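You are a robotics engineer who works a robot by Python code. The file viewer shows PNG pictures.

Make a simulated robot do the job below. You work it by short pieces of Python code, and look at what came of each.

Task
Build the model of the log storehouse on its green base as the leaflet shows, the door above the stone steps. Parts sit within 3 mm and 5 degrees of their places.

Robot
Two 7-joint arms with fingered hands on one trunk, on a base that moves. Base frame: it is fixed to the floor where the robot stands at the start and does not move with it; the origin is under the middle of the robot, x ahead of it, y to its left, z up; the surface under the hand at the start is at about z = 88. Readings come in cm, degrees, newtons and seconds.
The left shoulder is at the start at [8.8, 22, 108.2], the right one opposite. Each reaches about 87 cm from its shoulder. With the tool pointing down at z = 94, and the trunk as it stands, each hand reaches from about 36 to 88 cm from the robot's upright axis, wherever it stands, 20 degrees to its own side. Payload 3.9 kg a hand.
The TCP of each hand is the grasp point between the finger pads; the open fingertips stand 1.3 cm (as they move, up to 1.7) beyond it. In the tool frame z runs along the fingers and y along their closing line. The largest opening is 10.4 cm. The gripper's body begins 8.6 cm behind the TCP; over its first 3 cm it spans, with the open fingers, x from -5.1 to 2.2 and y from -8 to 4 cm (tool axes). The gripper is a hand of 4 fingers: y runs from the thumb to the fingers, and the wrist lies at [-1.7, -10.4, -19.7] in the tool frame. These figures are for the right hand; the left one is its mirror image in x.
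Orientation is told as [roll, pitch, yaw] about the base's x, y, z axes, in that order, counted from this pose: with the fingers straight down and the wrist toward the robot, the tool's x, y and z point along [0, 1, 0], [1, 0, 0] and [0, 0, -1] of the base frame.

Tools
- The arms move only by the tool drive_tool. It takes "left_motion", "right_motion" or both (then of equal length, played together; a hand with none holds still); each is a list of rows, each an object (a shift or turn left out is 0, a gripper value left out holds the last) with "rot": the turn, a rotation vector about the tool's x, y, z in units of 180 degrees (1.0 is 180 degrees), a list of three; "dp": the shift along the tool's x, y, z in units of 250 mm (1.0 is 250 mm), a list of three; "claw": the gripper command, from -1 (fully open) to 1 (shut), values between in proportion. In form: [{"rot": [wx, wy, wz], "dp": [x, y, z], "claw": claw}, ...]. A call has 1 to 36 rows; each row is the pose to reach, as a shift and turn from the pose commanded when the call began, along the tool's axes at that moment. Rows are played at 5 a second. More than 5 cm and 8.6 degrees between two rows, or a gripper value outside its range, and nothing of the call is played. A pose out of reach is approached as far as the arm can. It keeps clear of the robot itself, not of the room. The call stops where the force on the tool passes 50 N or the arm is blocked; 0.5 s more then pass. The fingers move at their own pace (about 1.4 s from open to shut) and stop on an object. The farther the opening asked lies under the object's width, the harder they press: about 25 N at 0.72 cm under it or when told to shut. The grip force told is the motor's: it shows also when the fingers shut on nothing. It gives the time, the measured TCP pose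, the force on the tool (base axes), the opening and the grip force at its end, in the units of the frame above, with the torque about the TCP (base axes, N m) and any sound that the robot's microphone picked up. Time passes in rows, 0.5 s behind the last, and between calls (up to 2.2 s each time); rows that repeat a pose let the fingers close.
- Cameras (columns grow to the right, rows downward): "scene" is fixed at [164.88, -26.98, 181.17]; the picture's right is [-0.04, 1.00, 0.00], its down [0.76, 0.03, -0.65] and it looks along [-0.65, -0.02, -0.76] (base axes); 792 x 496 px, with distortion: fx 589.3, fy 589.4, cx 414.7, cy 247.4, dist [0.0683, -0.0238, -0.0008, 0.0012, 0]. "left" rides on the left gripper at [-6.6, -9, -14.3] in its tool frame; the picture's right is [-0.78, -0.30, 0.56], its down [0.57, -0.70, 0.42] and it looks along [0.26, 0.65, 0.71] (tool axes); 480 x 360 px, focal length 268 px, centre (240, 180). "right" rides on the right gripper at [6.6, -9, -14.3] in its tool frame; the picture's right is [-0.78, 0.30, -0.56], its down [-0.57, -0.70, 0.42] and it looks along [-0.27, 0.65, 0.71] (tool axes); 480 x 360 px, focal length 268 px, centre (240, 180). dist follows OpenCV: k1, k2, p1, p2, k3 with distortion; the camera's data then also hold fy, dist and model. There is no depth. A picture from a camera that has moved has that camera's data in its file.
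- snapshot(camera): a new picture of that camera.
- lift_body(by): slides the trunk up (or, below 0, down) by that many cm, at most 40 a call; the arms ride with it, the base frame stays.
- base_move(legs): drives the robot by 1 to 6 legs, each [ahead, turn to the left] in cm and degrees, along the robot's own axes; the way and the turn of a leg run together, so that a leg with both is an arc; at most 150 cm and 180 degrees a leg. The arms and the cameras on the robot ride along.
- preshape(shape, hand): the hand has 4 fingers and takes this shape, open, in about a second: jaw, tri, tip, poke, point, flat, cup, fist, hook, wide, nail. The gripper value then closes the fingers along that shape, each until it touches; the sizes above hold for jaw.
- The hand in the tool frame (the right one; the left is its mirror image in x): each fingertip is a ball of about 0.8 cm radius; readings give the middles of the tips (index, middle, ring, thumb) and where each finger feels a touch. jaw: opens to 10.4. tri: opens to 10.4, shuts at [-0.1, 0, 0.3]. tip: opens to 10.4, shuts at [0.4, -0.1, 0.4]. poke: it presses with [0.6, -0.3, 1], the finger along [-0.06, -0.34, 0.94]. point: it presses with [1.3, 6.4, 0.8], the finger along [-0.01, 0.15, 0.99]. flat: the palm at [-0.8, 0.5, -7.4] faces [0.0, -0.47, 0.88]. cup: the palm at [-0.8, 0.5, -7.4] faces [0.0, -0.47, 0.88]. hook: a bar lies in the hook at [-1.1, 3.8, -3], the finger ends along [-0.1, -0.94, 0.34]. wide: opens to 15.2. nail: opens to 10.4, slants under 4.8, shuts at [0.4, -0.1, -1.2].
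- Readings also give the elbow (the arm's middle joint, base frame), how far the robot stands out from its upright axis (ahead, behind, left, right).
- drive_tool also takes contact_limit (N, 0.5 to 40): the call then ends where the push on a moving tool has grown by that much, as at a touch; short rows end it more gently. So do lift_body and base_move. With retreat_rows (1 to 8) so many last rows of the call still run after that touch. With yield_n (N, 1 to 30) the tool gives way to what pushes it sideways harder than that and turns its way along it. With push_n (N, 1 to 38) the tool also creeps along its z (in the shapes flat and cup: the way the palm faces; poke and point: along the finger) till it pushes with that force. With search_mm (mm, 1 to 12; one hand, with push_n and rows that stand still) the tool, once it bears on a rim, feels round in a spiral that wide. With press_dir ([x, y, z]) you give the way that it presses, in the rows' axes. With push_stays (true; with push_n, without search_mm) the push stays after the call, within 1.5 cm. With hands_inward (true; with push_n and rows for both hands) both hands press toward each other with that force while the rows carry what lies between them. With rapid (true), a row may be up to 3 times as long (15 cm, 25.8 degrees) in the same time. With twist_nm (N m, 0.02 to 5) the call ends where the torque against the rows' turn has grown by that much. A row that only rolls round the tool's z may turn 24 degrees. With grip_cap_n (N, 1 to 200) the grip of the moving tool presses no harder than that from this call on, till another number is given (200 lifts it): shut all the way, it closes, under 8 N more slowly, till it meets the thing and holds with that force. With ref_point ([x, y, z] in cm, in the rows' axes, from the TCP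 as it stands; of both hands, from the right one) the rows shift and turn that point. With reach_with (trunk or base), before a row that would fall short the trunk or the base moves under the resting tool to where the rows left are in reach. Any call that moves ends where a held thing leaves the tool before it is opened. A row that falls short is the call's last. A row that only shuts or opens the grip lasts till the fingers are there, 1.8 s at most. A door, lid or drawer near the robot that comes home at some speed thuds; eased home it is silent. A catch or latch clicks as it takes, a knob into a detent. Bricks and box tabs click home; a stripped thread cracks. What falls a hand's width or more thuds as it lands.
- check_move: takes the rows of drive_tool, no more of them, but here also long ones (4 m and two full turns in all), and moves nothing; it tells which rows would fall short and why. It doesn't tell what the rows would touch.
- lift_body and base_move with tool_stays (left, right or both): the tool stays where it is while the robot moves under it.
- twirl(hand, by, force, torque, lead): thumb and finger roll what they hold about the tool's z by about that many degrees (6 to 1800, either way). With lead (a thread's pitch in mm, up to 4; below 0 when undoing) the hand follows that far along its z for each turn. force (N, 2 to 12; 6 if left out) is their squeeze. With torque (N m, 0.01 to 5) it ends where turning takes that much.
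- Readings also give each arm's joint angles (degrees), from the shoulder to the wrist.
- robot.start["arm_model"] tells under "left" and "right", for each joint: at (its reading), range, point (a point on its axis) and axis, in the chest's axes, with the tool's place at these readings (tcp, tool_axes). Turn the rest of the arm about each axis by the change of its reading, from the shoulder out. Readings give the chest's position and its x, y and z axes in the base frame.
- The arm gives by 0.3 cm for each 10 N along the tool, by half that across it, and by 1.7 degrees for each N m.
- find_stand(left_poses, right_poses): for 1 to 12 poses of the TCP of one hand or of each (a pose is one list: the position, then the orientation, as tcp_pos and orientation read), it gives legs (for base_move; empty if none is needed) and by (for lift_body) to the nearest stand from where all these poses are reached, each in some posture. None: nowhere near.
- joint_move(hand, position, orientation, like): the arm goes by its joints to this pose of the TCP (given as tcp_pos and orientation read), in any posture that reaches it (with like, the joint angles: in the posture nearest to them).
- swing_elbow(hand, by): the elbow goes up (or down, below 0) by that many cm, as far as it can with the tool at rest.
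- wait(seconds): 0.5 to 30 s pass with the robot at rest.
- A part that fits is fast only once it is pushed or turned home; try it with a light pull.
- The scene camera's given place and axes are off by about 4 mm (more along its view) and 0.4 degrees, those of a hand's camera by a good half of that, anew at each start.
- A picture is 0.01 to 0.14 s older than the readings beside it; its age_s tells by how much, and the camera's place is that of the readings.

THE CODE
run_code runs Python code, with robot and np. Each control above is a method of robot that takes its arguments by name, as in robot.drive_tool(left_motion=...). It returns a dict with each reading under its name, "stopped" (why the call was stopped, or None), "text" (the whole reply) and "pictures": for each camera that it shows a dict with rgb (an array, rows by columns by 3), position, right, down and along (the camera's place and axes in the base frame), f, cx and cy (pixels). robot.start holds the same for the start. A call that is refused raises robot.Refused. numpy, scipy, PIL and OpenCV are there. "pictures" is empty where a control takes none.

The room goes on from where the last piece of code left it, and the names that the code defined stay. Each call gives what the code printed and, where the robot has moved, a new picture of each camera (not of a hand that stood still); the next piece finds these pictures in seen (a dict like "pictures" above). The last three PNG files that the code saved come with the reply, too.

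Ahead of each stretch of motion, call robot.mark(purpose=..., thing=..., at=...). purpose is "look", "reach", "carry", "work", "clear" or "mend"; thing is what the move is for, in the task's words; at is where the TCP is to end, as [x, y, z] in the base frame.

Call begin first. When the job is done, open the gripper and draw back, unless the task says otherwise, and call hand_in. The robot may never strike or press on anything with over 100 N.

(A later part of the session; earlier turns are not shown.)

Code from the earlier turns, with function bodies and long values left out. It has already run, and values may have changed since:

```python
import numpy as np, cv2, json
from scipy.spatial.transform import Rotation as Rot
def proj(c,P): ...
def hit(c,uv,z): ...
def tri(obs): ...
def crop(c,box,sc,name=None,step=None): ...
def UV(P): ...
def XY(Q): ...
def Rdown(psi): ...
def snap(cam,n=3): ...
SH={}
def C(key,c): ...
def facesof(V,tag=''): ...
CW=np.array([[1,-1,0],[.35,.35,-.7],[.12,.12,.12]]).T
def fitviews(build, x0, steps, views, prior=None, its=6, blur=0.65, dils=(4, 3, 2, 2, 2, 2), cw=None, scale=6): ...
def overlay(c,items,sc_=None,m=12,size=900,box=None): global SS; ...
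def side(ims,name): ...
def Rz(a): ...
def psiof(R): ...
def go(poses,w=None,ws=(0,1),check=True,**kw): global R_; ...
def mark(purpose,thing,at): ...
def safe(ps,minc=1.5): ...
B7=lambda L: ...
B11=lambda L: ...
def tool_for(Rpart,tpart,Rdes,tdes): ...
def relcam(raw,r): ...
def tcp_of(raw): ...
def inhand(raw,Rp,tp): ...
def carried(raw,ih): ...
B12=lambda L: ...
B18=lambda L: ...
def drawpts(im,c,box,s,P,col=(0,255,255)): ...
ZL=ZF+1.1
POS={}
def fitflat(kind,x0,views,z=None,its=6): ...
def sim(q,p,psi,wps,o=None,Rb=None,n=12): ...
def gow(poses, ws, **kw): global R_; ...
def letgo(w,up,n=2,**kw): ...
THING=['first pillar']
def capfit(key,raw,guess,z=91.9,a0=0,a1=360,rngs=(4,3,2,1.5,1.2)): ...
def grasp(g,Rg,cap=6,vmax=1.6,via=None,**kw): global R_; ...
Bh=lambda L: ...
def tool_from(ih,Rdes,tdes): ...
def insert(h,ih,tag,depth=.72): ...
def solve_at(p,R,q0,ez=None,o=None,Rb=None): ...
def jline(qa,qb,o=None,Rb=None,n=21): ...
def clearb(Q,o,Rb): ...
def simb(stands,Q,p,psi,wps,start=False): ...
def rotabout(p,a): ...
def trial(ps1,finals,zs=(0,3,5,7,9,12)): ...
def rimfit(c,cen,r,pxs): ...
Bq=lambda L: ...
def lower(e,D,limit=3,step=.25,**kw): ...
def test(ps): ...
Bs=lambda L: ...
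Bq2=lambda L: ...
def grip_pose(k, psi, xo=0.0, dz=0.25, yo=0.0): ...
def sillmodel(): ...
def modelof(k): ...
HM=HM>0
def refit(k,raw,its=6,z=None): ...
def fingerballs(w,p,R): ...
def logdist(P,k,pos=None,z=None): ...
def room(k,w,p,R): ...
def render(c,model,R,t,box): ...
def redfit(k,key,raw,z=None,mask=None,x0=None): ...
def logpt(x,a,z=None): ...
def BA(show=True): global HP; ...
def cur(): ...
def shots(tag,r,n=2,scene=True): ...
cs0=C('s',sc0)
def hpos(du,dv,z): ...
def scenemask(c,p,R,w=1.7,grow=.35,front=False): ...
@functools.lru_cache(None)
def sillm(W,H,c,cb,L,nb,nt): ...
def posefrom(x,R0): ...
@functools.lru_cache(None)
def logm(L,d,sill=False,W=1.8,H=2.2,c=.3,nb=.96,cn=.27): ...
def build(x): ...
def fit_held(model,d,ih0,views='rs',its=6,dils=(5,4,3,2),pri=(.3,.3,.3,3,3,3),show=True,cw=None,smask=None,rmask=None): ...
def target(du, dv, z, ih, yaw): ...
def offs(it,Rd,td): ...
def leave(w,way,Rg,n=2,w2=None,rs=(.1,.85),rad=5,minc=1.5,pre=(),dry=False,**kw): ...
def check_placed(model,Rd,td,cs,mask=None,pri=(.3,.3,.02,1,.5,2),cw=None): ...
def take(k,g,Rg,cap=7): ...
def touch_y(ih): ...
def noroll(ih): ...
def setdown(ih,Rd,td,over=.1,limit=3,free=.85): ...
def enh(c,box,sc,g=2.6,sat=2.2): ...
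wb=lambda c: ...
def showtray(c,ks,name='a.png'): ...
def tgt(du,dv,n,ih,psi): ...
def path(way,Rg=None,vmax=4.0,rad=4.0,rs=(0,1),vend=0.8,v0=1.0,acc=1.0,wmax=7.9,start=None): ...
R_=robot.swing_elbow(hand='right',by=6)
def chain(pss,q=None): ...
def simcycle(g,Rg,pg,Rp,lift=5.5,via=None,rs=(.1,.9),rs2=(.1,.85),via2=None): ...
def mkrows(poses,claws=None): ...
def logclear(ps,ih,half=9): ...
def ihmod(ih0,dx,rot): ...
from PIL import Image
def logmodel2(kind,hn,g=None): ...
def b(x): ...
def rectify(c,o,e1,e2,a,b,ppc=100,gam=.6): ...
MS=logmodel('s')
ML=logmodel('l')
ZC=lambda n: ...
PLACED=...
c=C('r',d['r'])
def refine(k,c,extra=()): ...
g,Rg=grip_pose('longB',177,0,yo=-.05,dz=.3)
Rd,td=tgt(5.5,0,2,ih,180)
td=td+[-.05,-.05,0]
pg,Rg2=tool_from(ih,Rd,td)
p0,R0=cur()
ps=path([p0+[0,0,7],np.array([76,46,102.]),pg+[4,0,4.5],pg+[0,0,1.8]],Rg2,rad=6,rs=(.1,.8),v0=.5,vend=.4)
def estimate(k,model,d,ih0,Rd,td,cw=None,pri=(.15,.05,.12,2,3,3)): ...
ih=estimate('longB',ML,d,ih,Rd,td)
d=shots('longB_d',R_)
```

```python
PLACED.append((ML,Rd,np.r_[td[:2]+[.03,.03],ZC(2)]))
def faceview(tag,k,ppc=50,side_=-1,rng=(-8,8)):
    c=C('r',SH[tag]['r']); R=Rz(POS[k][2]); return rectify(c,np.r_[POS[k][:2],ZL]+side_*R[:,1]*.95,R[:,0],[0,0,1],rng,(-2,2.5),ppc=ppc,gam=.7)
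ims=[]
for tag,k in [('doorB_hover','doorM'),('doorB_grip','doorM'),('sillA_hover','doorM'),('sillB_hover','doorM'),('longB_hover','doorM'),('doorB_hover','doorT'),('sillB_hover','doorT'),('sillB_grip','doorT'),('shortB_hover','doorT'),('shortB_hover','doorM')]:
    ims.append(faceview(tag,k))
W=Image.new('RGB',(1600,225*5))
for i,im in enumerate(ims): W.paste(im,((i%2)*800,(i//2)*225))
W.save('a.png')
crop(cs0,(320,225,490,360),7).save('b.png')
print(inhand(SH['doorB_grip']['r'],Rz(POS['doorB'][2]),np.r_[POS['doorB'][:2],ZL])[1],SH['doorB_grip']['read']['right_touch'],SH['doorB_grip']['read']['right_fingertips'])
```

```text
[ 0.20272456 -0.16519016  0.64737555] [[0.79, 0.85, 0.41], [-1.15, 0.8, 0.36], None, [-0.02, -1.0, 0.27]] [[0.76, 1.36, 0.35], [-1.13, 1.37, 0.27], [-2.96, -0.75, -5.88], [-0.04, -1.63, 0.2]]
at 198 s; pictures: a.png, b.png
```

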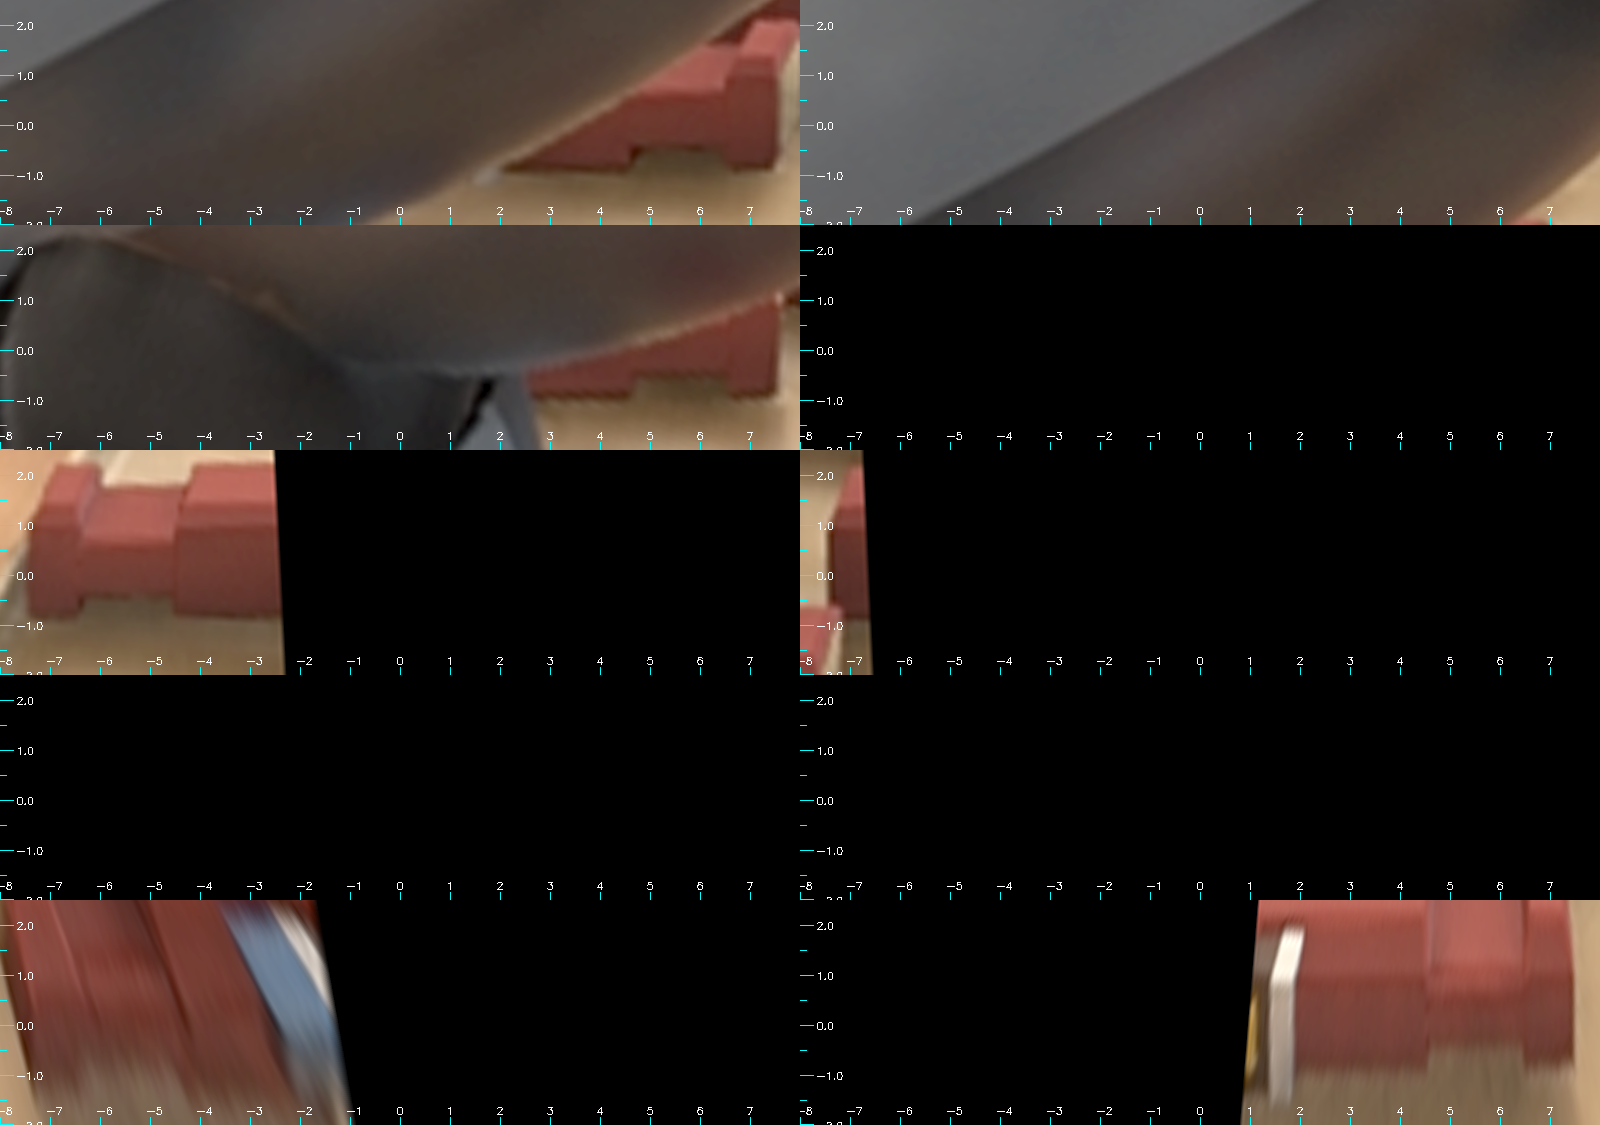

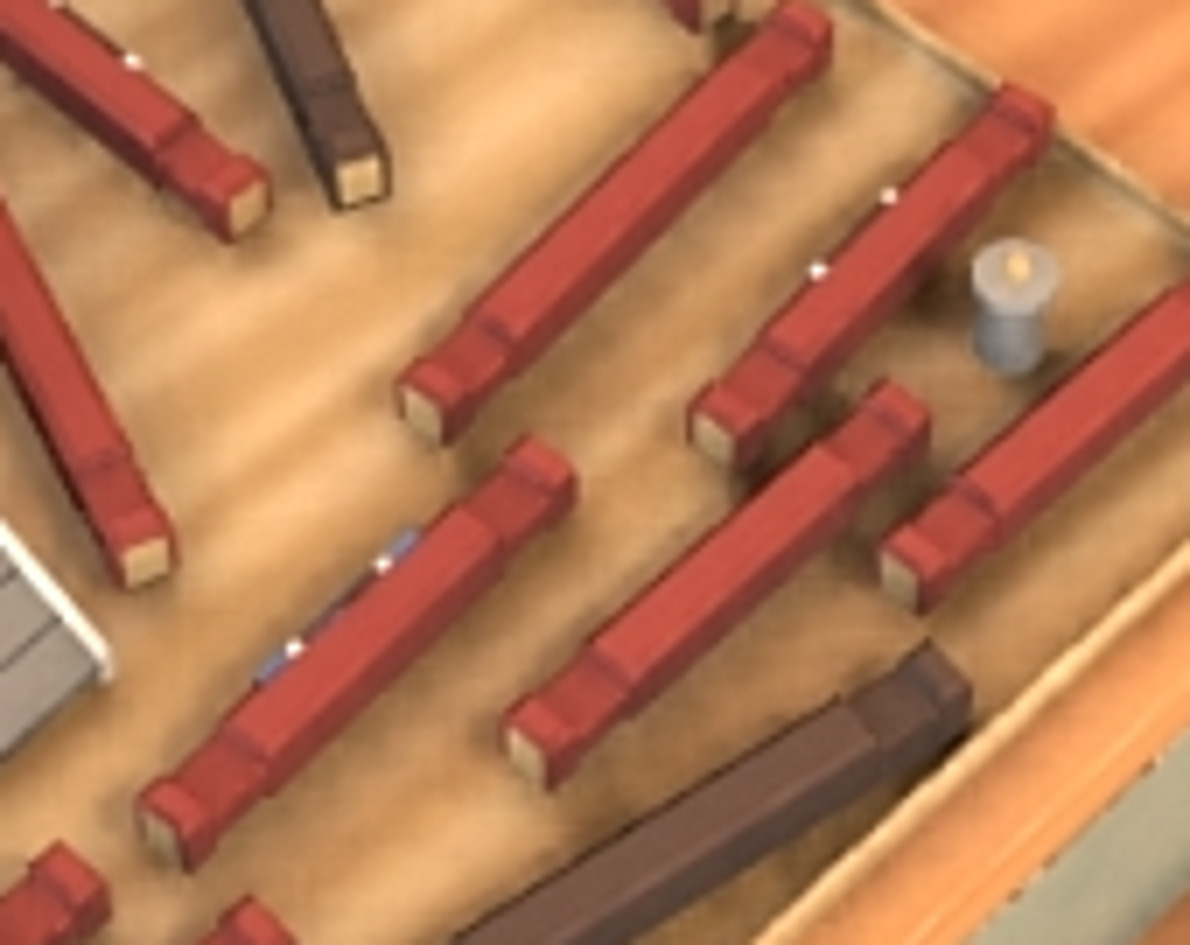

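```python
g,Rg=grip_pose('doorM',276,0.2,yo=-.08,dz=.3); print(room('doorM',2.8,g,Rg))
way=[5,np.array([74,46,101.5]),g+[0,0,8],g+[0,0,4]]
leave(2.8,way,Rg,rs=(.1,.85),rad=5,dry=True)
simcycle(g,Rg,hpos(0,-7,ZC(3)+.65),Rdown(270),via=way[1:-1],rs=(.1,.85),via2=[np.array([70,43,103.])])
```

```text
{}
pred [  13.   67.  -19.   65.   91. -108. -148.] err 0.0 clear 8.7 rows 19 dq 10.0 min|j6| 57.0 | every row is in reach
  seg 17 err 0.0 clear 9.1 elbow z 125 [  13.   67.  -19.   65.   91. -108. -148.] dq 10 |j6| 57
  seg 3 err 0.0 clear 15.2 elbow z 123 [  17.   62.  -23.   57.   87. -105. -153.] dq 3 |j6| 105
  seg 13 err 0.1 clear 5.5 elbow z 126 [  50.   43.  -33.   50.   89. -109. -120.] dq 6 |j6| 105
  seg 2 err 0.0 clear 4.8 elbow z 125 [  51.   41.  -34.   46.   88. -107. -123.] dq 2 |j6| 107
at 198 s; pictures: scene
```

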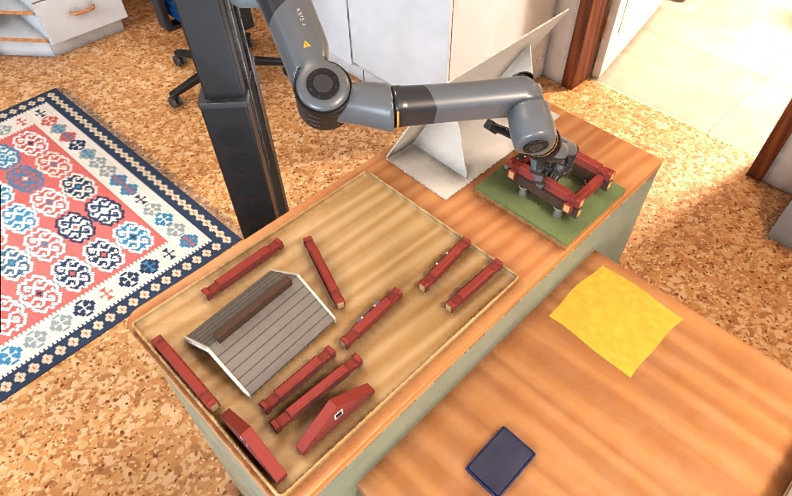

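```python
THING[0]='door log with the lock'; mark('reach',THING[0],g)
leave(2.8,way,Rg,rs=(.1,.85),rad=5)
d=shots('doorM_hover',R_); c=C('r',d['r']); cs=C('s',d['s'])
it=check_placed(*PLACED[-1],cs,cw=CW); refine('doorM',c)
side([overlay(c,[(modelof(k),Rz(POS[k][2]),np.r_[POS[k][:2],ZL]) for k in ['doorM','doorT']],size=900),overlay(cs,PLACED[-2:],size=700)],'a.png')
```

```text
pred q [  13.   67.  -19.   65.   91. -108. -148.] err 0.0 clear 8.7 rows 19 max dq 10.0
t 202.8 stop None | uv [82.86 45.2  94.4 ] ori [0.0, -0.1, -126.7] psi 275.9 F [0.0, -0.4, -0.1] w 2.56 gf 0.1 
   q [14.9, 70.0, -24.9, 64.7, 95.7, -105.4, -148.7] elbow [ 93.  25. 126.] base [38.38, -64.92, 97.4] chest [38.6, -65.11, 136.08]
   tips [[0.86, 2.07, 0.32], [-1.19, 2.27, 0.5], [-2.97, -0.74, -5.41], [0.0, -2.31, 0.22]] {}
placed: shift [-0.02  0.47 -0.03] turn [ 4.5 -0.2 -5.5] rms 2.6
doorM moved by [-0.16 -0.04 -0.04] rms 2.1
at 203 s; pictures: scene, right, a.png
```

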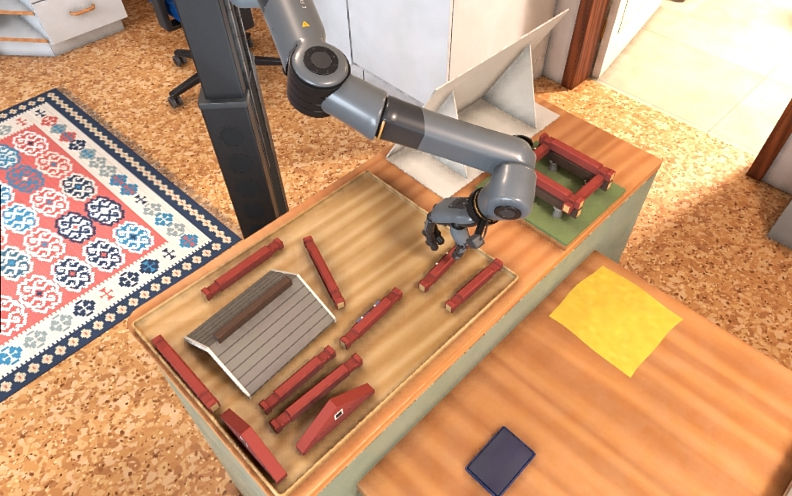

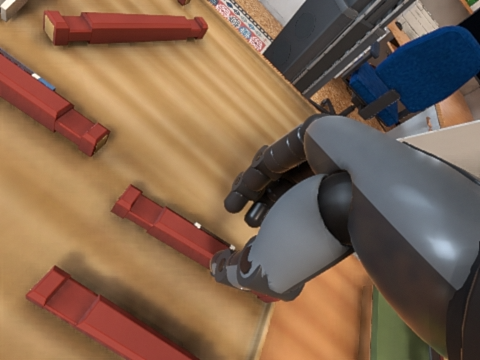

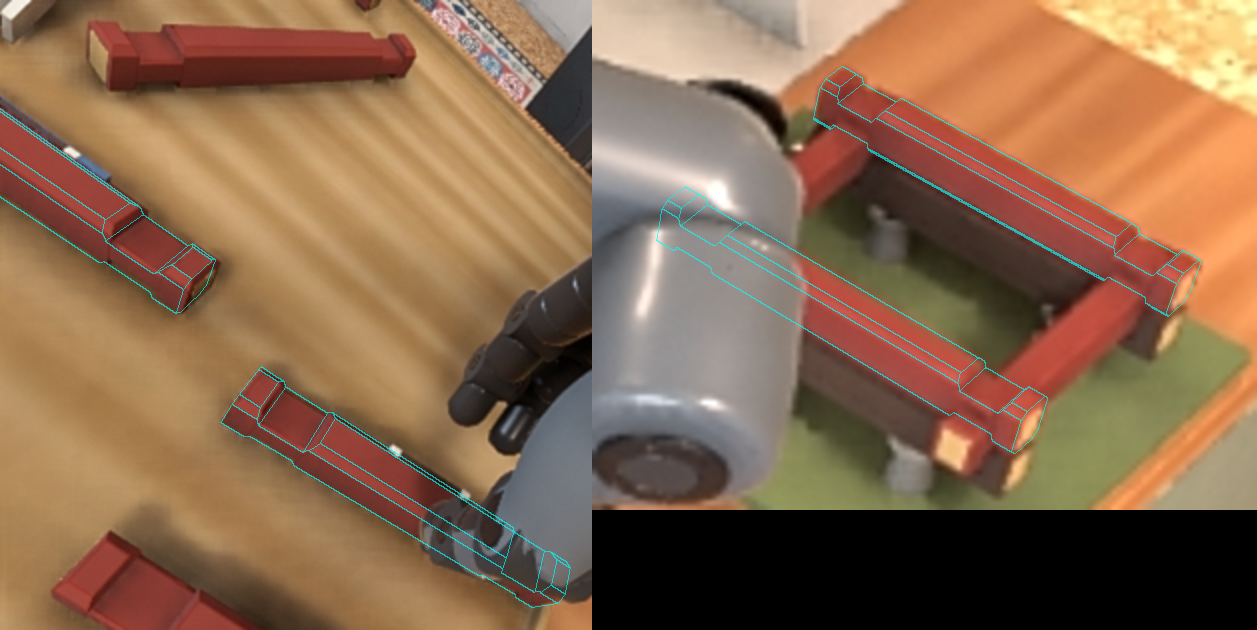

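```python
g,Rg=grip_pose('doorM',276,0.2,yo=-.08,dz=.3)
ih=take('doorM',g,Rg); print(ih[1].round(2))
Rd,td=tgt(0,-7,3,ih,270); td=td+[-.05,-.05,0]; pg,Rg2=tool_from(ih,Rd,td); print(td,pg,psiof(Rg2))
p0,R0=cur()
ps=path([p0+[0,0,10],np.array([70,43.5,103.]),pg+[3,0,4],pg+[0,0,1.8]],Rg2,rad=6,rs=(.1,.8),v0=.5,vend=.4); test(ps)
chain([ps,path([pg],Rg2,vmax=1,start=ps[-1])]); print(logclear(ps,ih)); print(np.round([p for p,R in ps],1))
```

```text
t 205.2 stop None | uv [82.68 45.25 90.43] ori [0.0, -0.1, -126.7] psi 275.9 F [0.4, -0.5, 1.3] w 1.25 gf 7.4 
   q [18.1, 64.2, -28.0, 56.8, 91.3, -102.9, -152.4] elbow [ 90.  25. 124.] base [38.38, -64.92, 97.4] chest [38.61, -65.13, 136.08]
   tips [[0.81, 1.39, 0.44], [-1.11, 1.42, 0.43], [-3.03, -0.68, -5.91], [0.06, -1.63, 0.34]] {'right_touch': [[0.79, 0.82, 0.42], [-1.14, 0.79, 0.36], None, [-0.06, -0.99, 0.3]]}
   at [82.73 45.23 90.43] aim [82.66 45.19 90.36]
[ 0.13 -0.09  0.73]
[51.53399566 41.79552883 97.75      ] [51.40776278 41.70343843 98.47766379] 270.1993986434667
pred [  51.   43.  -35.   50.   91. -109. -120.] err 0.0 clear 5.7 rows 14 dq 6.0 min|j6| 103.0 | every row is in reach
  seg 14 err 0.0 clear 5.7 elbow z 126 [  51.   43.  -35.   50.   91. -109. -120.] dq 6 |j6| 103
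  seg 2 err 0.0 clear 4.9 elbow z 125 [  51.   42.  -36.   46.   89. -107. -123.] dq 2 |j6| 107
11.2
[[ 82.7  45.2  91.4]
 [ 82.7  45.2  93.2]
 [ 82.6  45.2  95.9]
 [ 81.3  45.   99.2]
 [ 78.2  44.6 101.2]
 [ 74.6  44.1 102.1]
 [ 70.9  43.6 102.6]
 [ 67.1  43.2 102.8]
 [ 63.3  42.7 102.8]
 [ 59.6  42.3 102.6]
 [ 56.1  41.9 102.3]
 [ 53.6  41.8 101.6]
 [ 52.1  41.7 100.8]
 [ 51.4  41.7 100.3]]
at 205 s; pictures: scene, right
```

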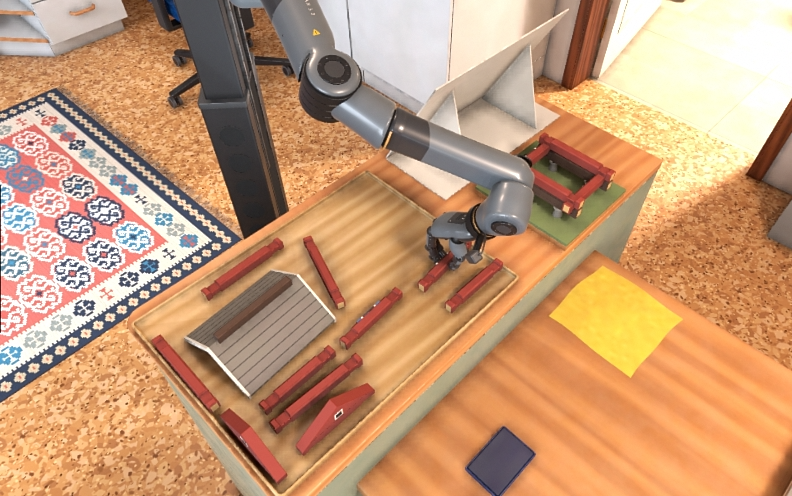

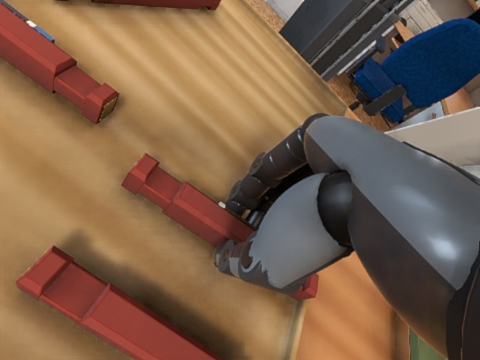

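```python
mark('carry',THING[0],pg)
go(safe(ps)); ih0=ih
d=shots('doorM_h',R_); ih=estimate('doorM',MS,d,ih0,Rd,td)
```

```text
pred q [  51.   43.  -35.   50.   91. -109. -120.] err 0.0 clear 5.7 rows 14 max dq 6.0
t 208.5 stop None | uv [ 51.37  41.61 100.09] ori [0.2, 0.3, -132.5] psi 270.1 F [-0.5, -0.3, 0.6] w 1.23 gf 6.8 
   q [51.7, 45.0, -39.5, 50.1, 94.4, -106.2, -120.0] elbow [ 73.  27. 126.] base [38.38, -64.92, 97.4] chest [38.6, -65.25, 136.31]
   tips [[0.81, 1.39, 0.44], [-1.11, 1.42, 0.43], [-3.02, -0.36, -6.35], [0.06, -1.63, 0.34]] {'right_touch': [[0.82, 0.74, 0.4], [-1.07, 0.74, 0.39], None, [0.02, -0.98, 0.34]]} torque [0.05, -0.02, 0.01]
fit change (tool axes) [ 0.07  0.03  0.03  0.54 -0.48  1.33] rms 2.2 in tool [ 0.19 -0.07  0.76]
fit change (tool axes) [0.09 0.05 0.11 1.14 0.12 0.41] rms 2.1 in tool [ 0.22 -0.04  0.84]
fit change (tool axes) [-0.17  0.07  0.    0.03 -1.9   2.24] rms 2.5 in tool [-0.05 -0.02  0.73]
diff [ 0.6  0.6 -0.9] scene [ 0.  -1.9  2.2] -> rot [ 0.2 -0.4  0.3] t [ 0.11 -0.07  0.76]
part - place: shift [-0.06 -0.14  1.6 ] turn about u,v,z [ 0.6  0.3 -0.5]
at 208 s; pictures: scene, right, a.png
```

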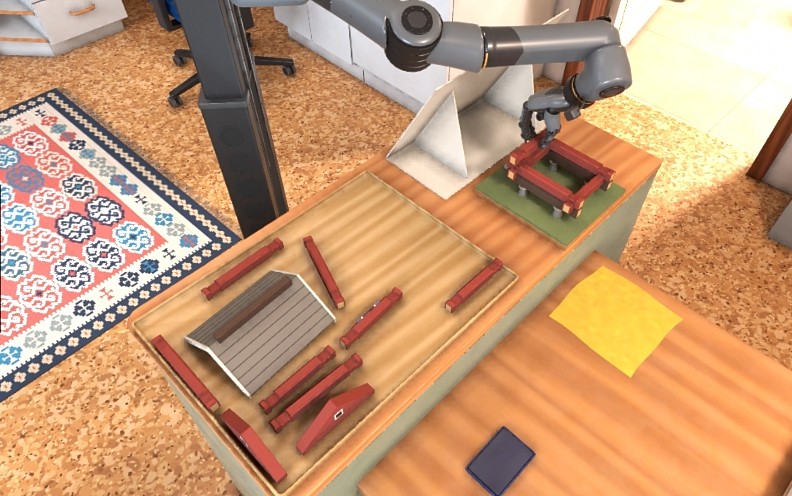

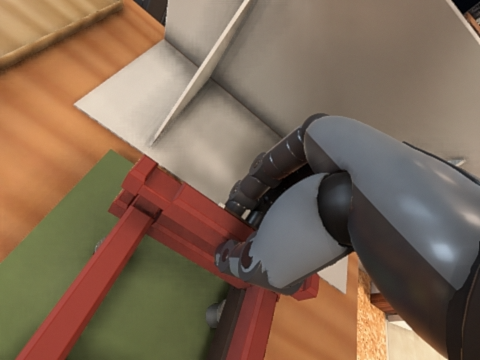

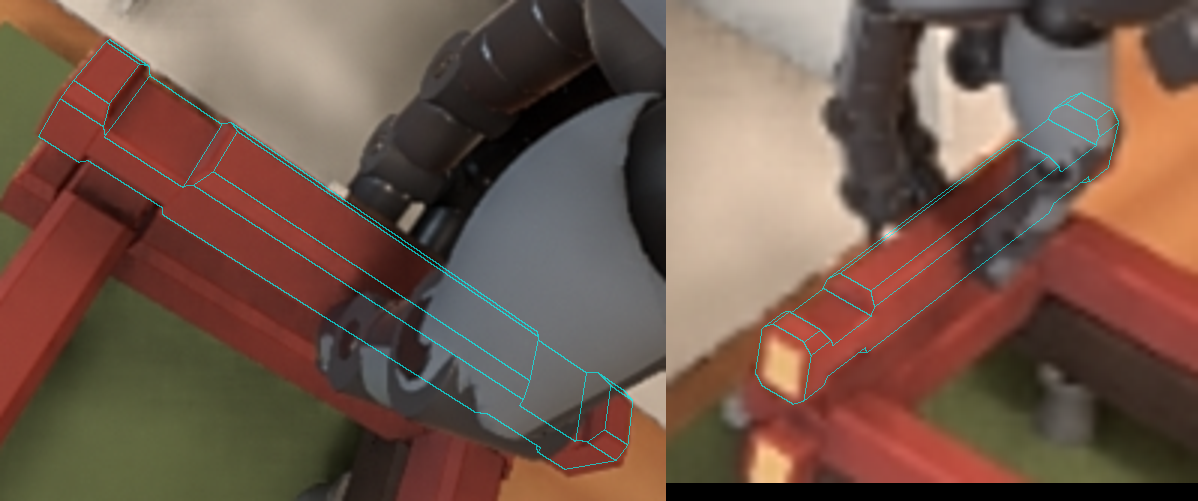

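```python
ih=ihmod(ih0,[.17,-.07,.76],[0,0,0])
setdown(ih,Rd,td,free=1.2)
d=shots('doorM_d',R_); ih2,it=fit_held(MS,d,ih,pri=(.15,.05,.12,1,1,1),cw=CW); offs(it,Rd,td)
```

```text
pred q [  53.   42.  -41.   44.   93. -105. -124.] err 0.0 clear 5.8 rows 9 max dq 1.0
t 210.5 stop None | uv [51.3  41.87 98.53] ori [-0.1, 0.0, -132.1] psi 270.5 F [0.0, -0.8, -0.2] w 1.11 gf 6.9 
   q [52.7, 42.5, -40.3, 44.9, 93.1, -105.4, -123.7] elbow [ 72.  26. 126.] base [38.38, -64.92, 97.4] chest [38.59, -65.25, 136.31]
   tips [[0.84, 1.32, 0.45], [-1.2, 1.33, 0.44], [-2.96, -0.39, -6.35], [0.02, -1.72, 0.22]] {'right_touch': [[0.77, 0.85, 0.44], [-1.06, 0.86, 0.43], None, [0.04, -0.99, 0.31]]} torque [0.0, 0.01, 0.03]
tool - aim [-0.1   0.09  0.09] [0.1 0.2 0.3]
fit change (tool axes) [ 0.07  0.11  0.2  -2.36 -1.14 -0.05] rms 2.1 in tool [0.24 0.04 0.96]
part - place: shift [-0.03 -0.02 -0.11] turn about u,v,z [-2.3  1.3  0.4]
at 211 s; pictures: scene, right, a.png
```

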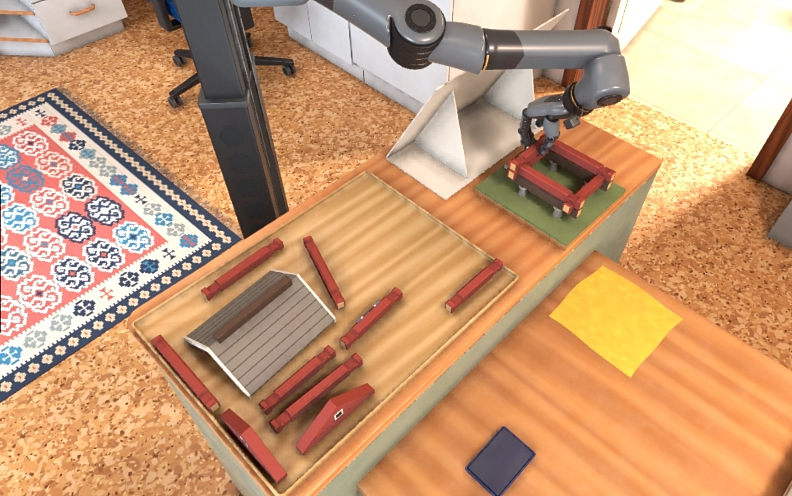

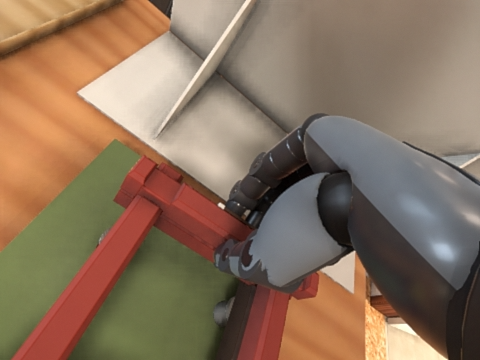

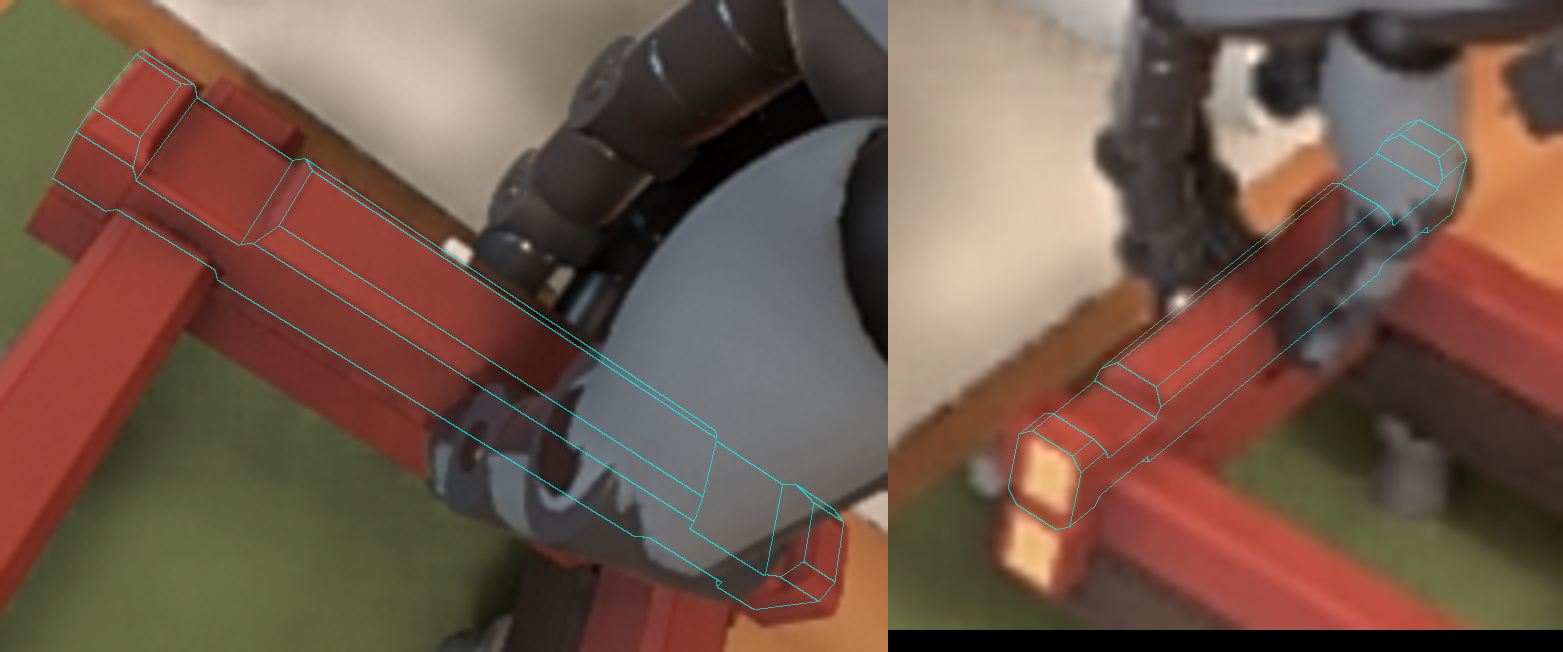

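```python
PLACED.append((MS,Rd,np.r_[td[:2],ZC(3)]))
cs1=C('s',dict(snap('scene',4)))
crop(cs1,(145,255,385,490),5,'a.png',step=10)
vis=[]
for tag,dd in SH.items():
    if 'r' not in dd: continue
    try:
        c=C('r',dd['r']); s=[]
        for nm,P in (('roof',[116,31,95]),('gA',[118,53.5,91]),('gB',[131,47,91])):
            q=proj(c,XY(P))
            if 0<q[0]<480 and 0<q[1]<360 and not HM[int(q[1]),int(q[0])]: s.append((nm,q.round().tolist(),round(float(np.linalg.norm(XY(P)-c['position'])))))
        if s: print(tag,s)
    except Exception as e: print(tag,e)
```

```text
pil3_hover [('roof', [290.0, 109.0], 31)]
pil3_grip [('roof', [321.0, 82.0], 29), ('gA', [374.0, 108.0], 51)]
pil4_hover [('roof', [254.0, 58.0], 34), ('gA', [321.0, 81.0], 54)]
pil4_grip [('roof', [280.0, 22.0], 32), ('gA', [343.0, 62.0], 52)]
sillB_hover [('gA', [345.0, 302.0], 30)]
at 211 s; pictures: a.png
```

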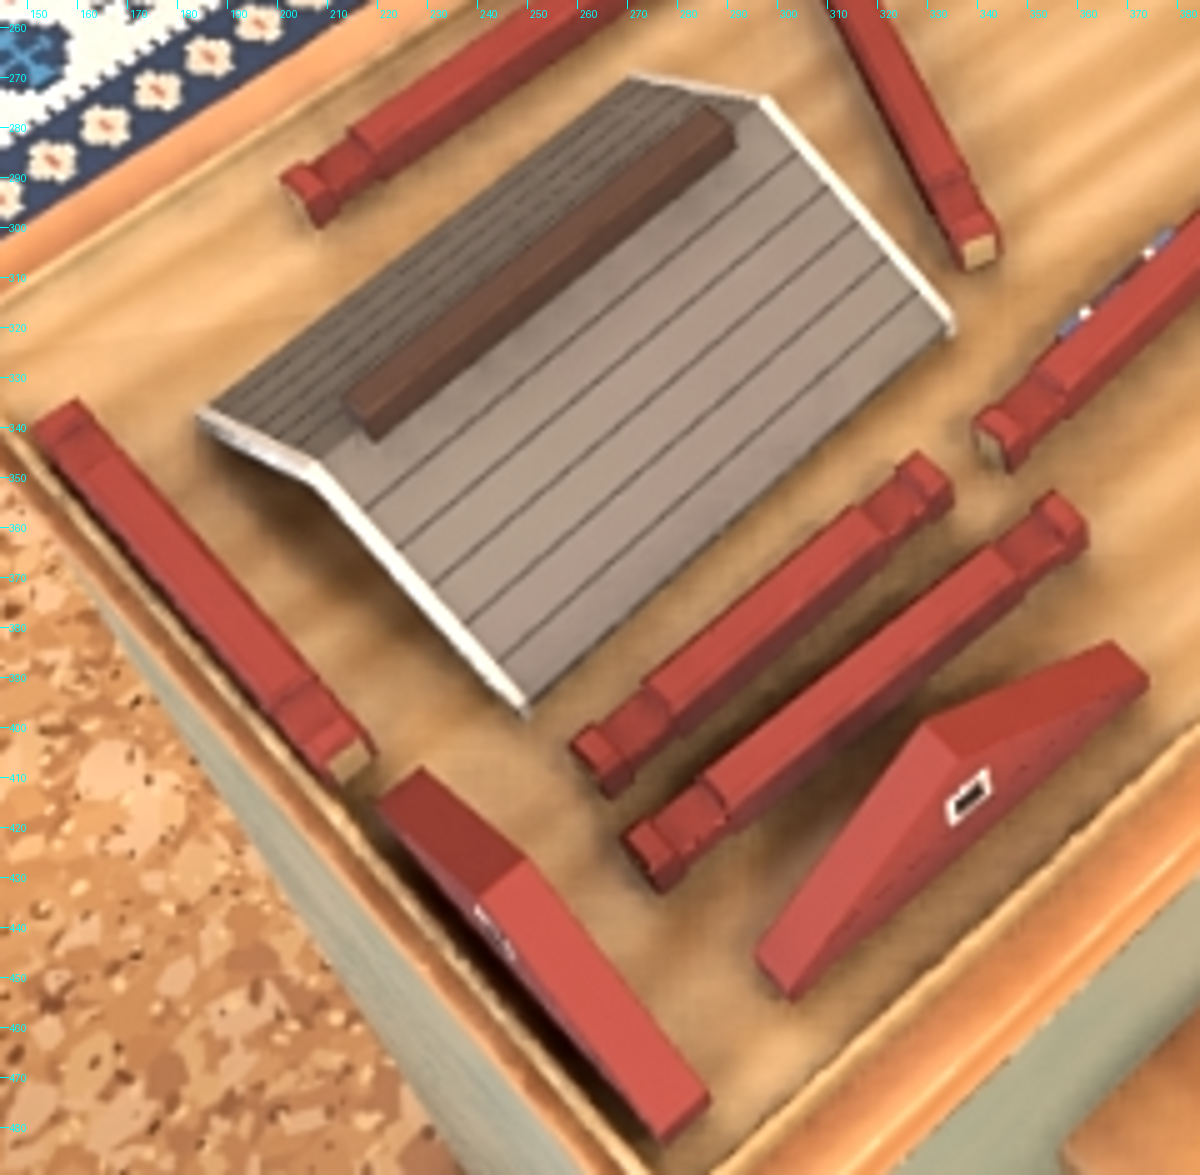

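```python
crop(C('r',SH['pil3_hover']['r']),(100,0,480,250),3,'a.png',step=20)
crop(C('r',SH['pil4_hover']['r']),(60,0,480,250),3,'b.png',step=20)
side([crop(C('r',SH['sillB_hover']['r']),(280,240,480,360),4,step=20),crop(C('r',SH['shortB_hover']['r']),(280,240,480,360),4,step=20)],'c.png')
```

```text
at 211 s; pictures: a.png, b.png, c.png
```

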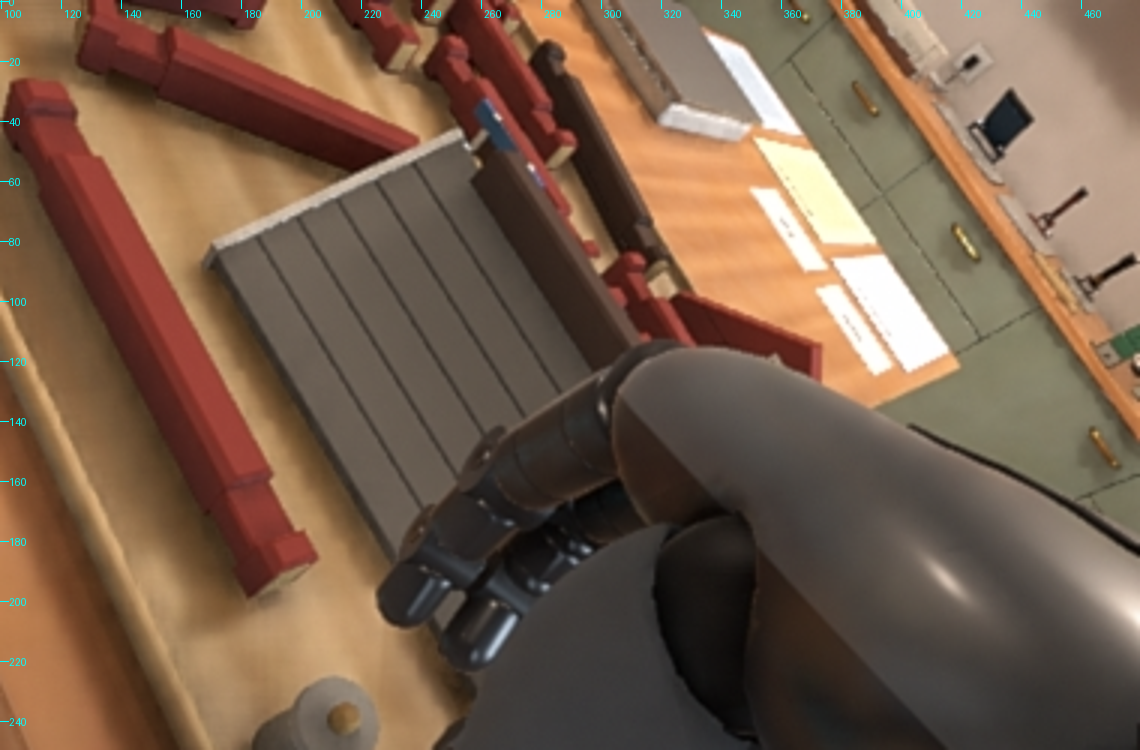

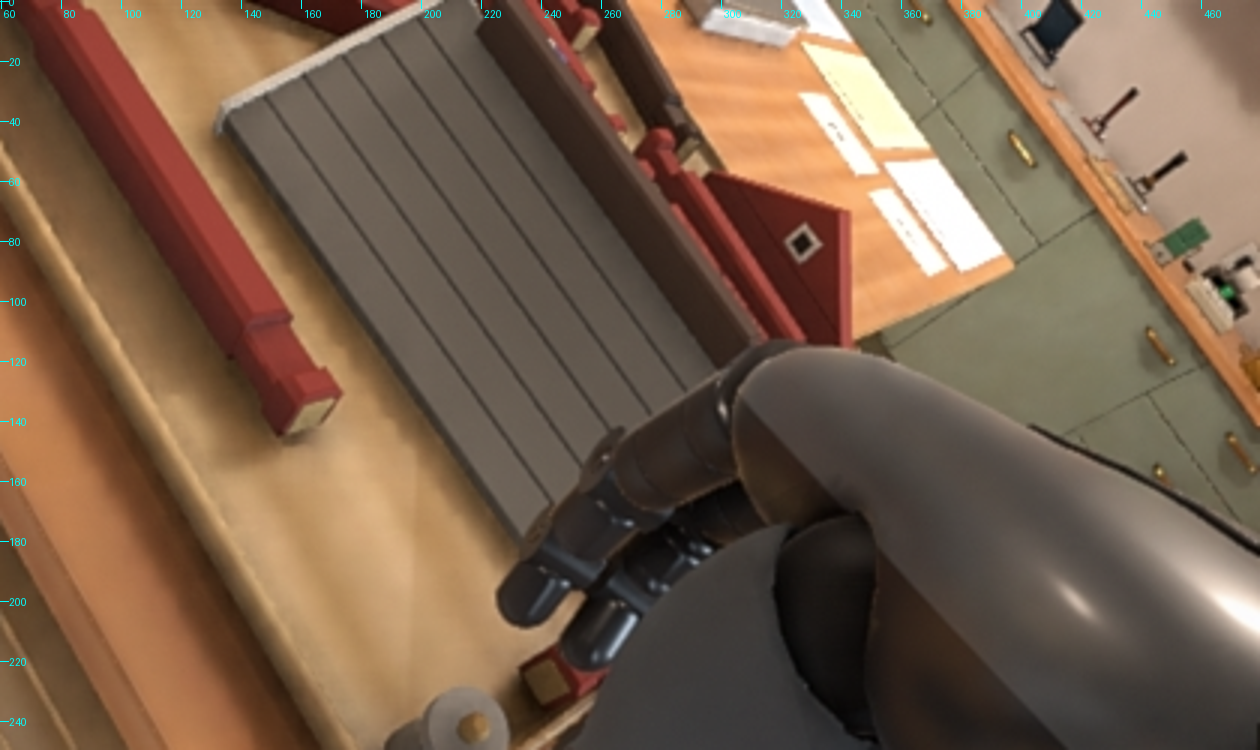

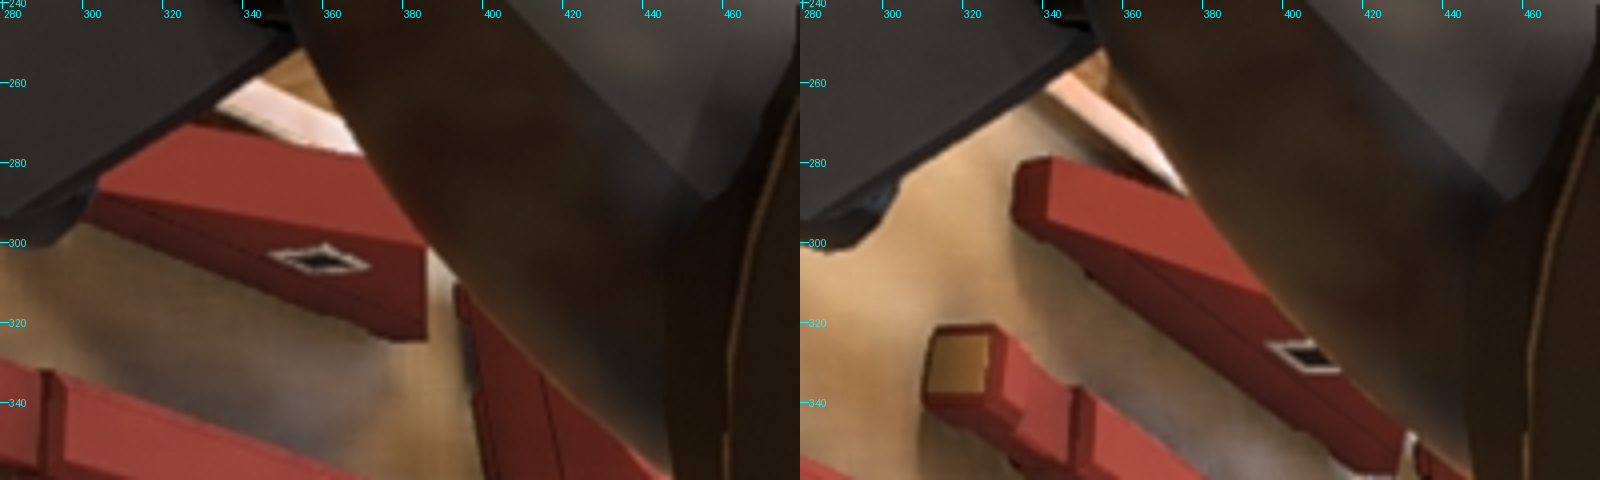

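```python
sp=lambda X,Y:(145+X/5-.5,255+Y/5-.5)
c3=C('r',SH['pil3_hover']['r']); c4=C('r',SH['pil4_hover']['r']); c5=C('r',SH['shortB_hover']['r']); c6=C('r',SH['sillB_hover']['r'])
p3=lambda X,Y:(100+X/3-.5,Y/3-.5); p4=lambda X,Y:(60+X/3-.5,Y/3-.5); p5=lambda X,Y:(280+(X-800)/4-.5,240+Y/4-.5); p6=lambda X,Y:(280+X/4-.5,240+Y/4-.5)
def T(*o):
    X,e=tri(o); return UV(X).round(2),e
print('eave',T((cs1,sp(630,76)),(c3,p3(212,243)),(c4,p4(222,101))))
print('apex',T((cs1,sp(765,97)),(c3,p3(457,129))))
print('beam top',T((cs1,sp(708,104)),(c3,p3(505,148))))
print('gA apex',T((cs1,sp(922,720)),(c4,p4(838,211)),(c6,p6(427,247))))
print('gA end -v',T((cs1,sp(1113,641)),(c4,p4(706,175)),(c5,p5(1047,217))))
print('gA end +v',T((cs1,sp(1149,678)),(c5,p5(1053,157))))
for nm,pts,z in [('eaves',[(630,76),(953,320),(526,702),(200,412)],89.3),('apex',[(765,97),(313,465)],94.3),('beam',[(708,104),(733,122),(343,400),(368,420)],96.),('gAend',[(1113,641),(1149,678),(755,957),(793,1000)],90.4),('gAap',[(922,720),(955,757)],94.3),('gBend',[(421,767),(378,803),(711,1099),(666,1143)],90.4),('gBap',[(529,862),(486,898)],94.3)]:
    print(nm,[UV(hit(cs1,sp(*p),z)).round(2).tolist() for p in pts])
```

```text
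eave (array([107.74,  22.04,  89.67]), [0.16, 0.08, 0.09])
apex (array([106.99,  30.73,  95.32]), [0.02, 0.02])
beam top (array([109.19,  30.56,  96.7 ]), [0.04, 0.04])
gA apex (array([118.63,  53.31,  94.73]), [0.05, 0.07, 0.08])
gA end -v (array([111.22,  53.41,  89.68]), [0.13, 0.15, 0.12])
gA end +v (array([111.24,  55.2 ,  89.78]), [0.11, 0.11])
eaves [[107.78, 21.87, 89.3], [106.36, 39.53, 89.3], [126.06, 40.91, 89.3], [127.55, 23.39, 89.3]]
apex [[106.63, 30.02, 94.3], [126.7, 31.59, 94.3]]
beam [[108.9, 30.03, 96.0], [108.77, 31.32, 96.0], [124.9, 31.36, 96.0], [124.76, 32.6, 96.0]]
gAend [[111.31, 53.7, 90.4], [111.38, 55.54, 90.4], [126.25, 53.64, 90.4], [126.26, 55.54, 90.4]]
gAap [[118.53, 53.06, 94.3], [118.6, 54.74, 94.3]]
gBend [[129.87, 40.98, 90.4], [131.51, 41.04, 90.4], [129.81, 56.12, 90.4], [131.52, 56.19, 90.4]]
gBap [[129.74, 48.09, 94.3], [131.28, 48.1, 94.3]]
at 211 s; pictures: none, as the robot has not moved
```

```python
def prism(poly,y0,y1,tag=''): return facesof([(a,y,z) for a,z in poly for y in(y0,y1)],tag)
def gablemodel(h=5.05,e=0.,L=7.5,W=.9):
    return [prism([(-L,-.6),(L,-.6),(L,e),(0,h),(-L,e)],-W,W),prism([(-L,-1.2),(-6.7,-1.2),(-6.4,-.6),(-L,-.6)],-W,W),prism([(L,-1.2),(6.7,-1.2),(6.4,-.6),(L,-.6)],-W,W),prism([(-4.3,-1.2),(4.3,-1.2),(4.6,-.6),(-4.6,-.6)],-W,W)]
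def roofmodel(hw=8.85,rise=5.8,L=10,t=.55,bw=.67,bt=1.4,bl=8):
    # origin: the ridge's top (without the beam), x along the ridge
    sw=lambda poly,x0,x1,tag='':facesof([(x,y,z) for y,z in poly for x in(x0,x1)],tag)
    a=np.arctan2(rise,hw); out=[sw([(0,0),(s*hw,-rise),(s*(hw-t*np.sin(a)),-rise-t*np.cos(a)),(0,-t/np.cos(a))],-L,L) for s in(1,-1)]
    return out+[sw([(-bw,-.45),(bw,-.45),(bw,bt),(-bw,bt)],-bl,bl,'b')]
POS['gA']=np.array([118.7,54.25,0.]); POS['gB']=np.array([130.7,48.25,90.])
def b(x): return [(gablemodel(x[3],x[4],x[5]),Rz(x[2]),np.r_[x[:2],ZL])]*3
xg,sd,rms=fitviews(b,np.r_[POS['gA'],5.05,0,7.5],[.05,.05,.4,.05,.05,.05],[(cs1,None),(c5,HM),(c6,HM)],its=6,dils=(4,3,2),cw=CW); print('gA',xg.round(2),rms)
MG=gablemodel(xg[3],xg[4],xg[5]); POS['gA']=xg[:3]
x2,sd,rms=fitviews(lambda x:[(MG,Rz(x[2]),np.r_[x[:2],ZL])],POS['gB'],[.05,.05,.4],[(cs1,None)],its=6,dils=(4,3,2),cw=CW); print('gB',x2.round(2),rms); POS['gB']=x2
MRF=roofmodel(); ROOF=np.array([117.0,31.5,4.3,95.35])
its_=[(MG,Rz(POS[k][2]),np.r_[POS[k][:2],ZL]) for k in('gA','gB')]+[(MRF,Rz(ROOF[2]),ROOF[[0,1,3]])]
side([overlay(cs1,its_,4),overlay(c4,its_,2,box=(60,0,400,250))],'a.png')
side([overlay(c5,its_,4,box=(280,240,480,360)),overlay(c6,its_,4,box=(280,240,480,360))],'b.png')
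```

```text
gA [ 1.1866e+02  5.4230e+01 -3.2000e-01  5.1100e+00  1.1000e-01  7.3300e+00] 2.0925708031643584
gB [130.62  48.12  90.58] 1.763479470116981
at 211 s; pictures: a.png, b.png
```

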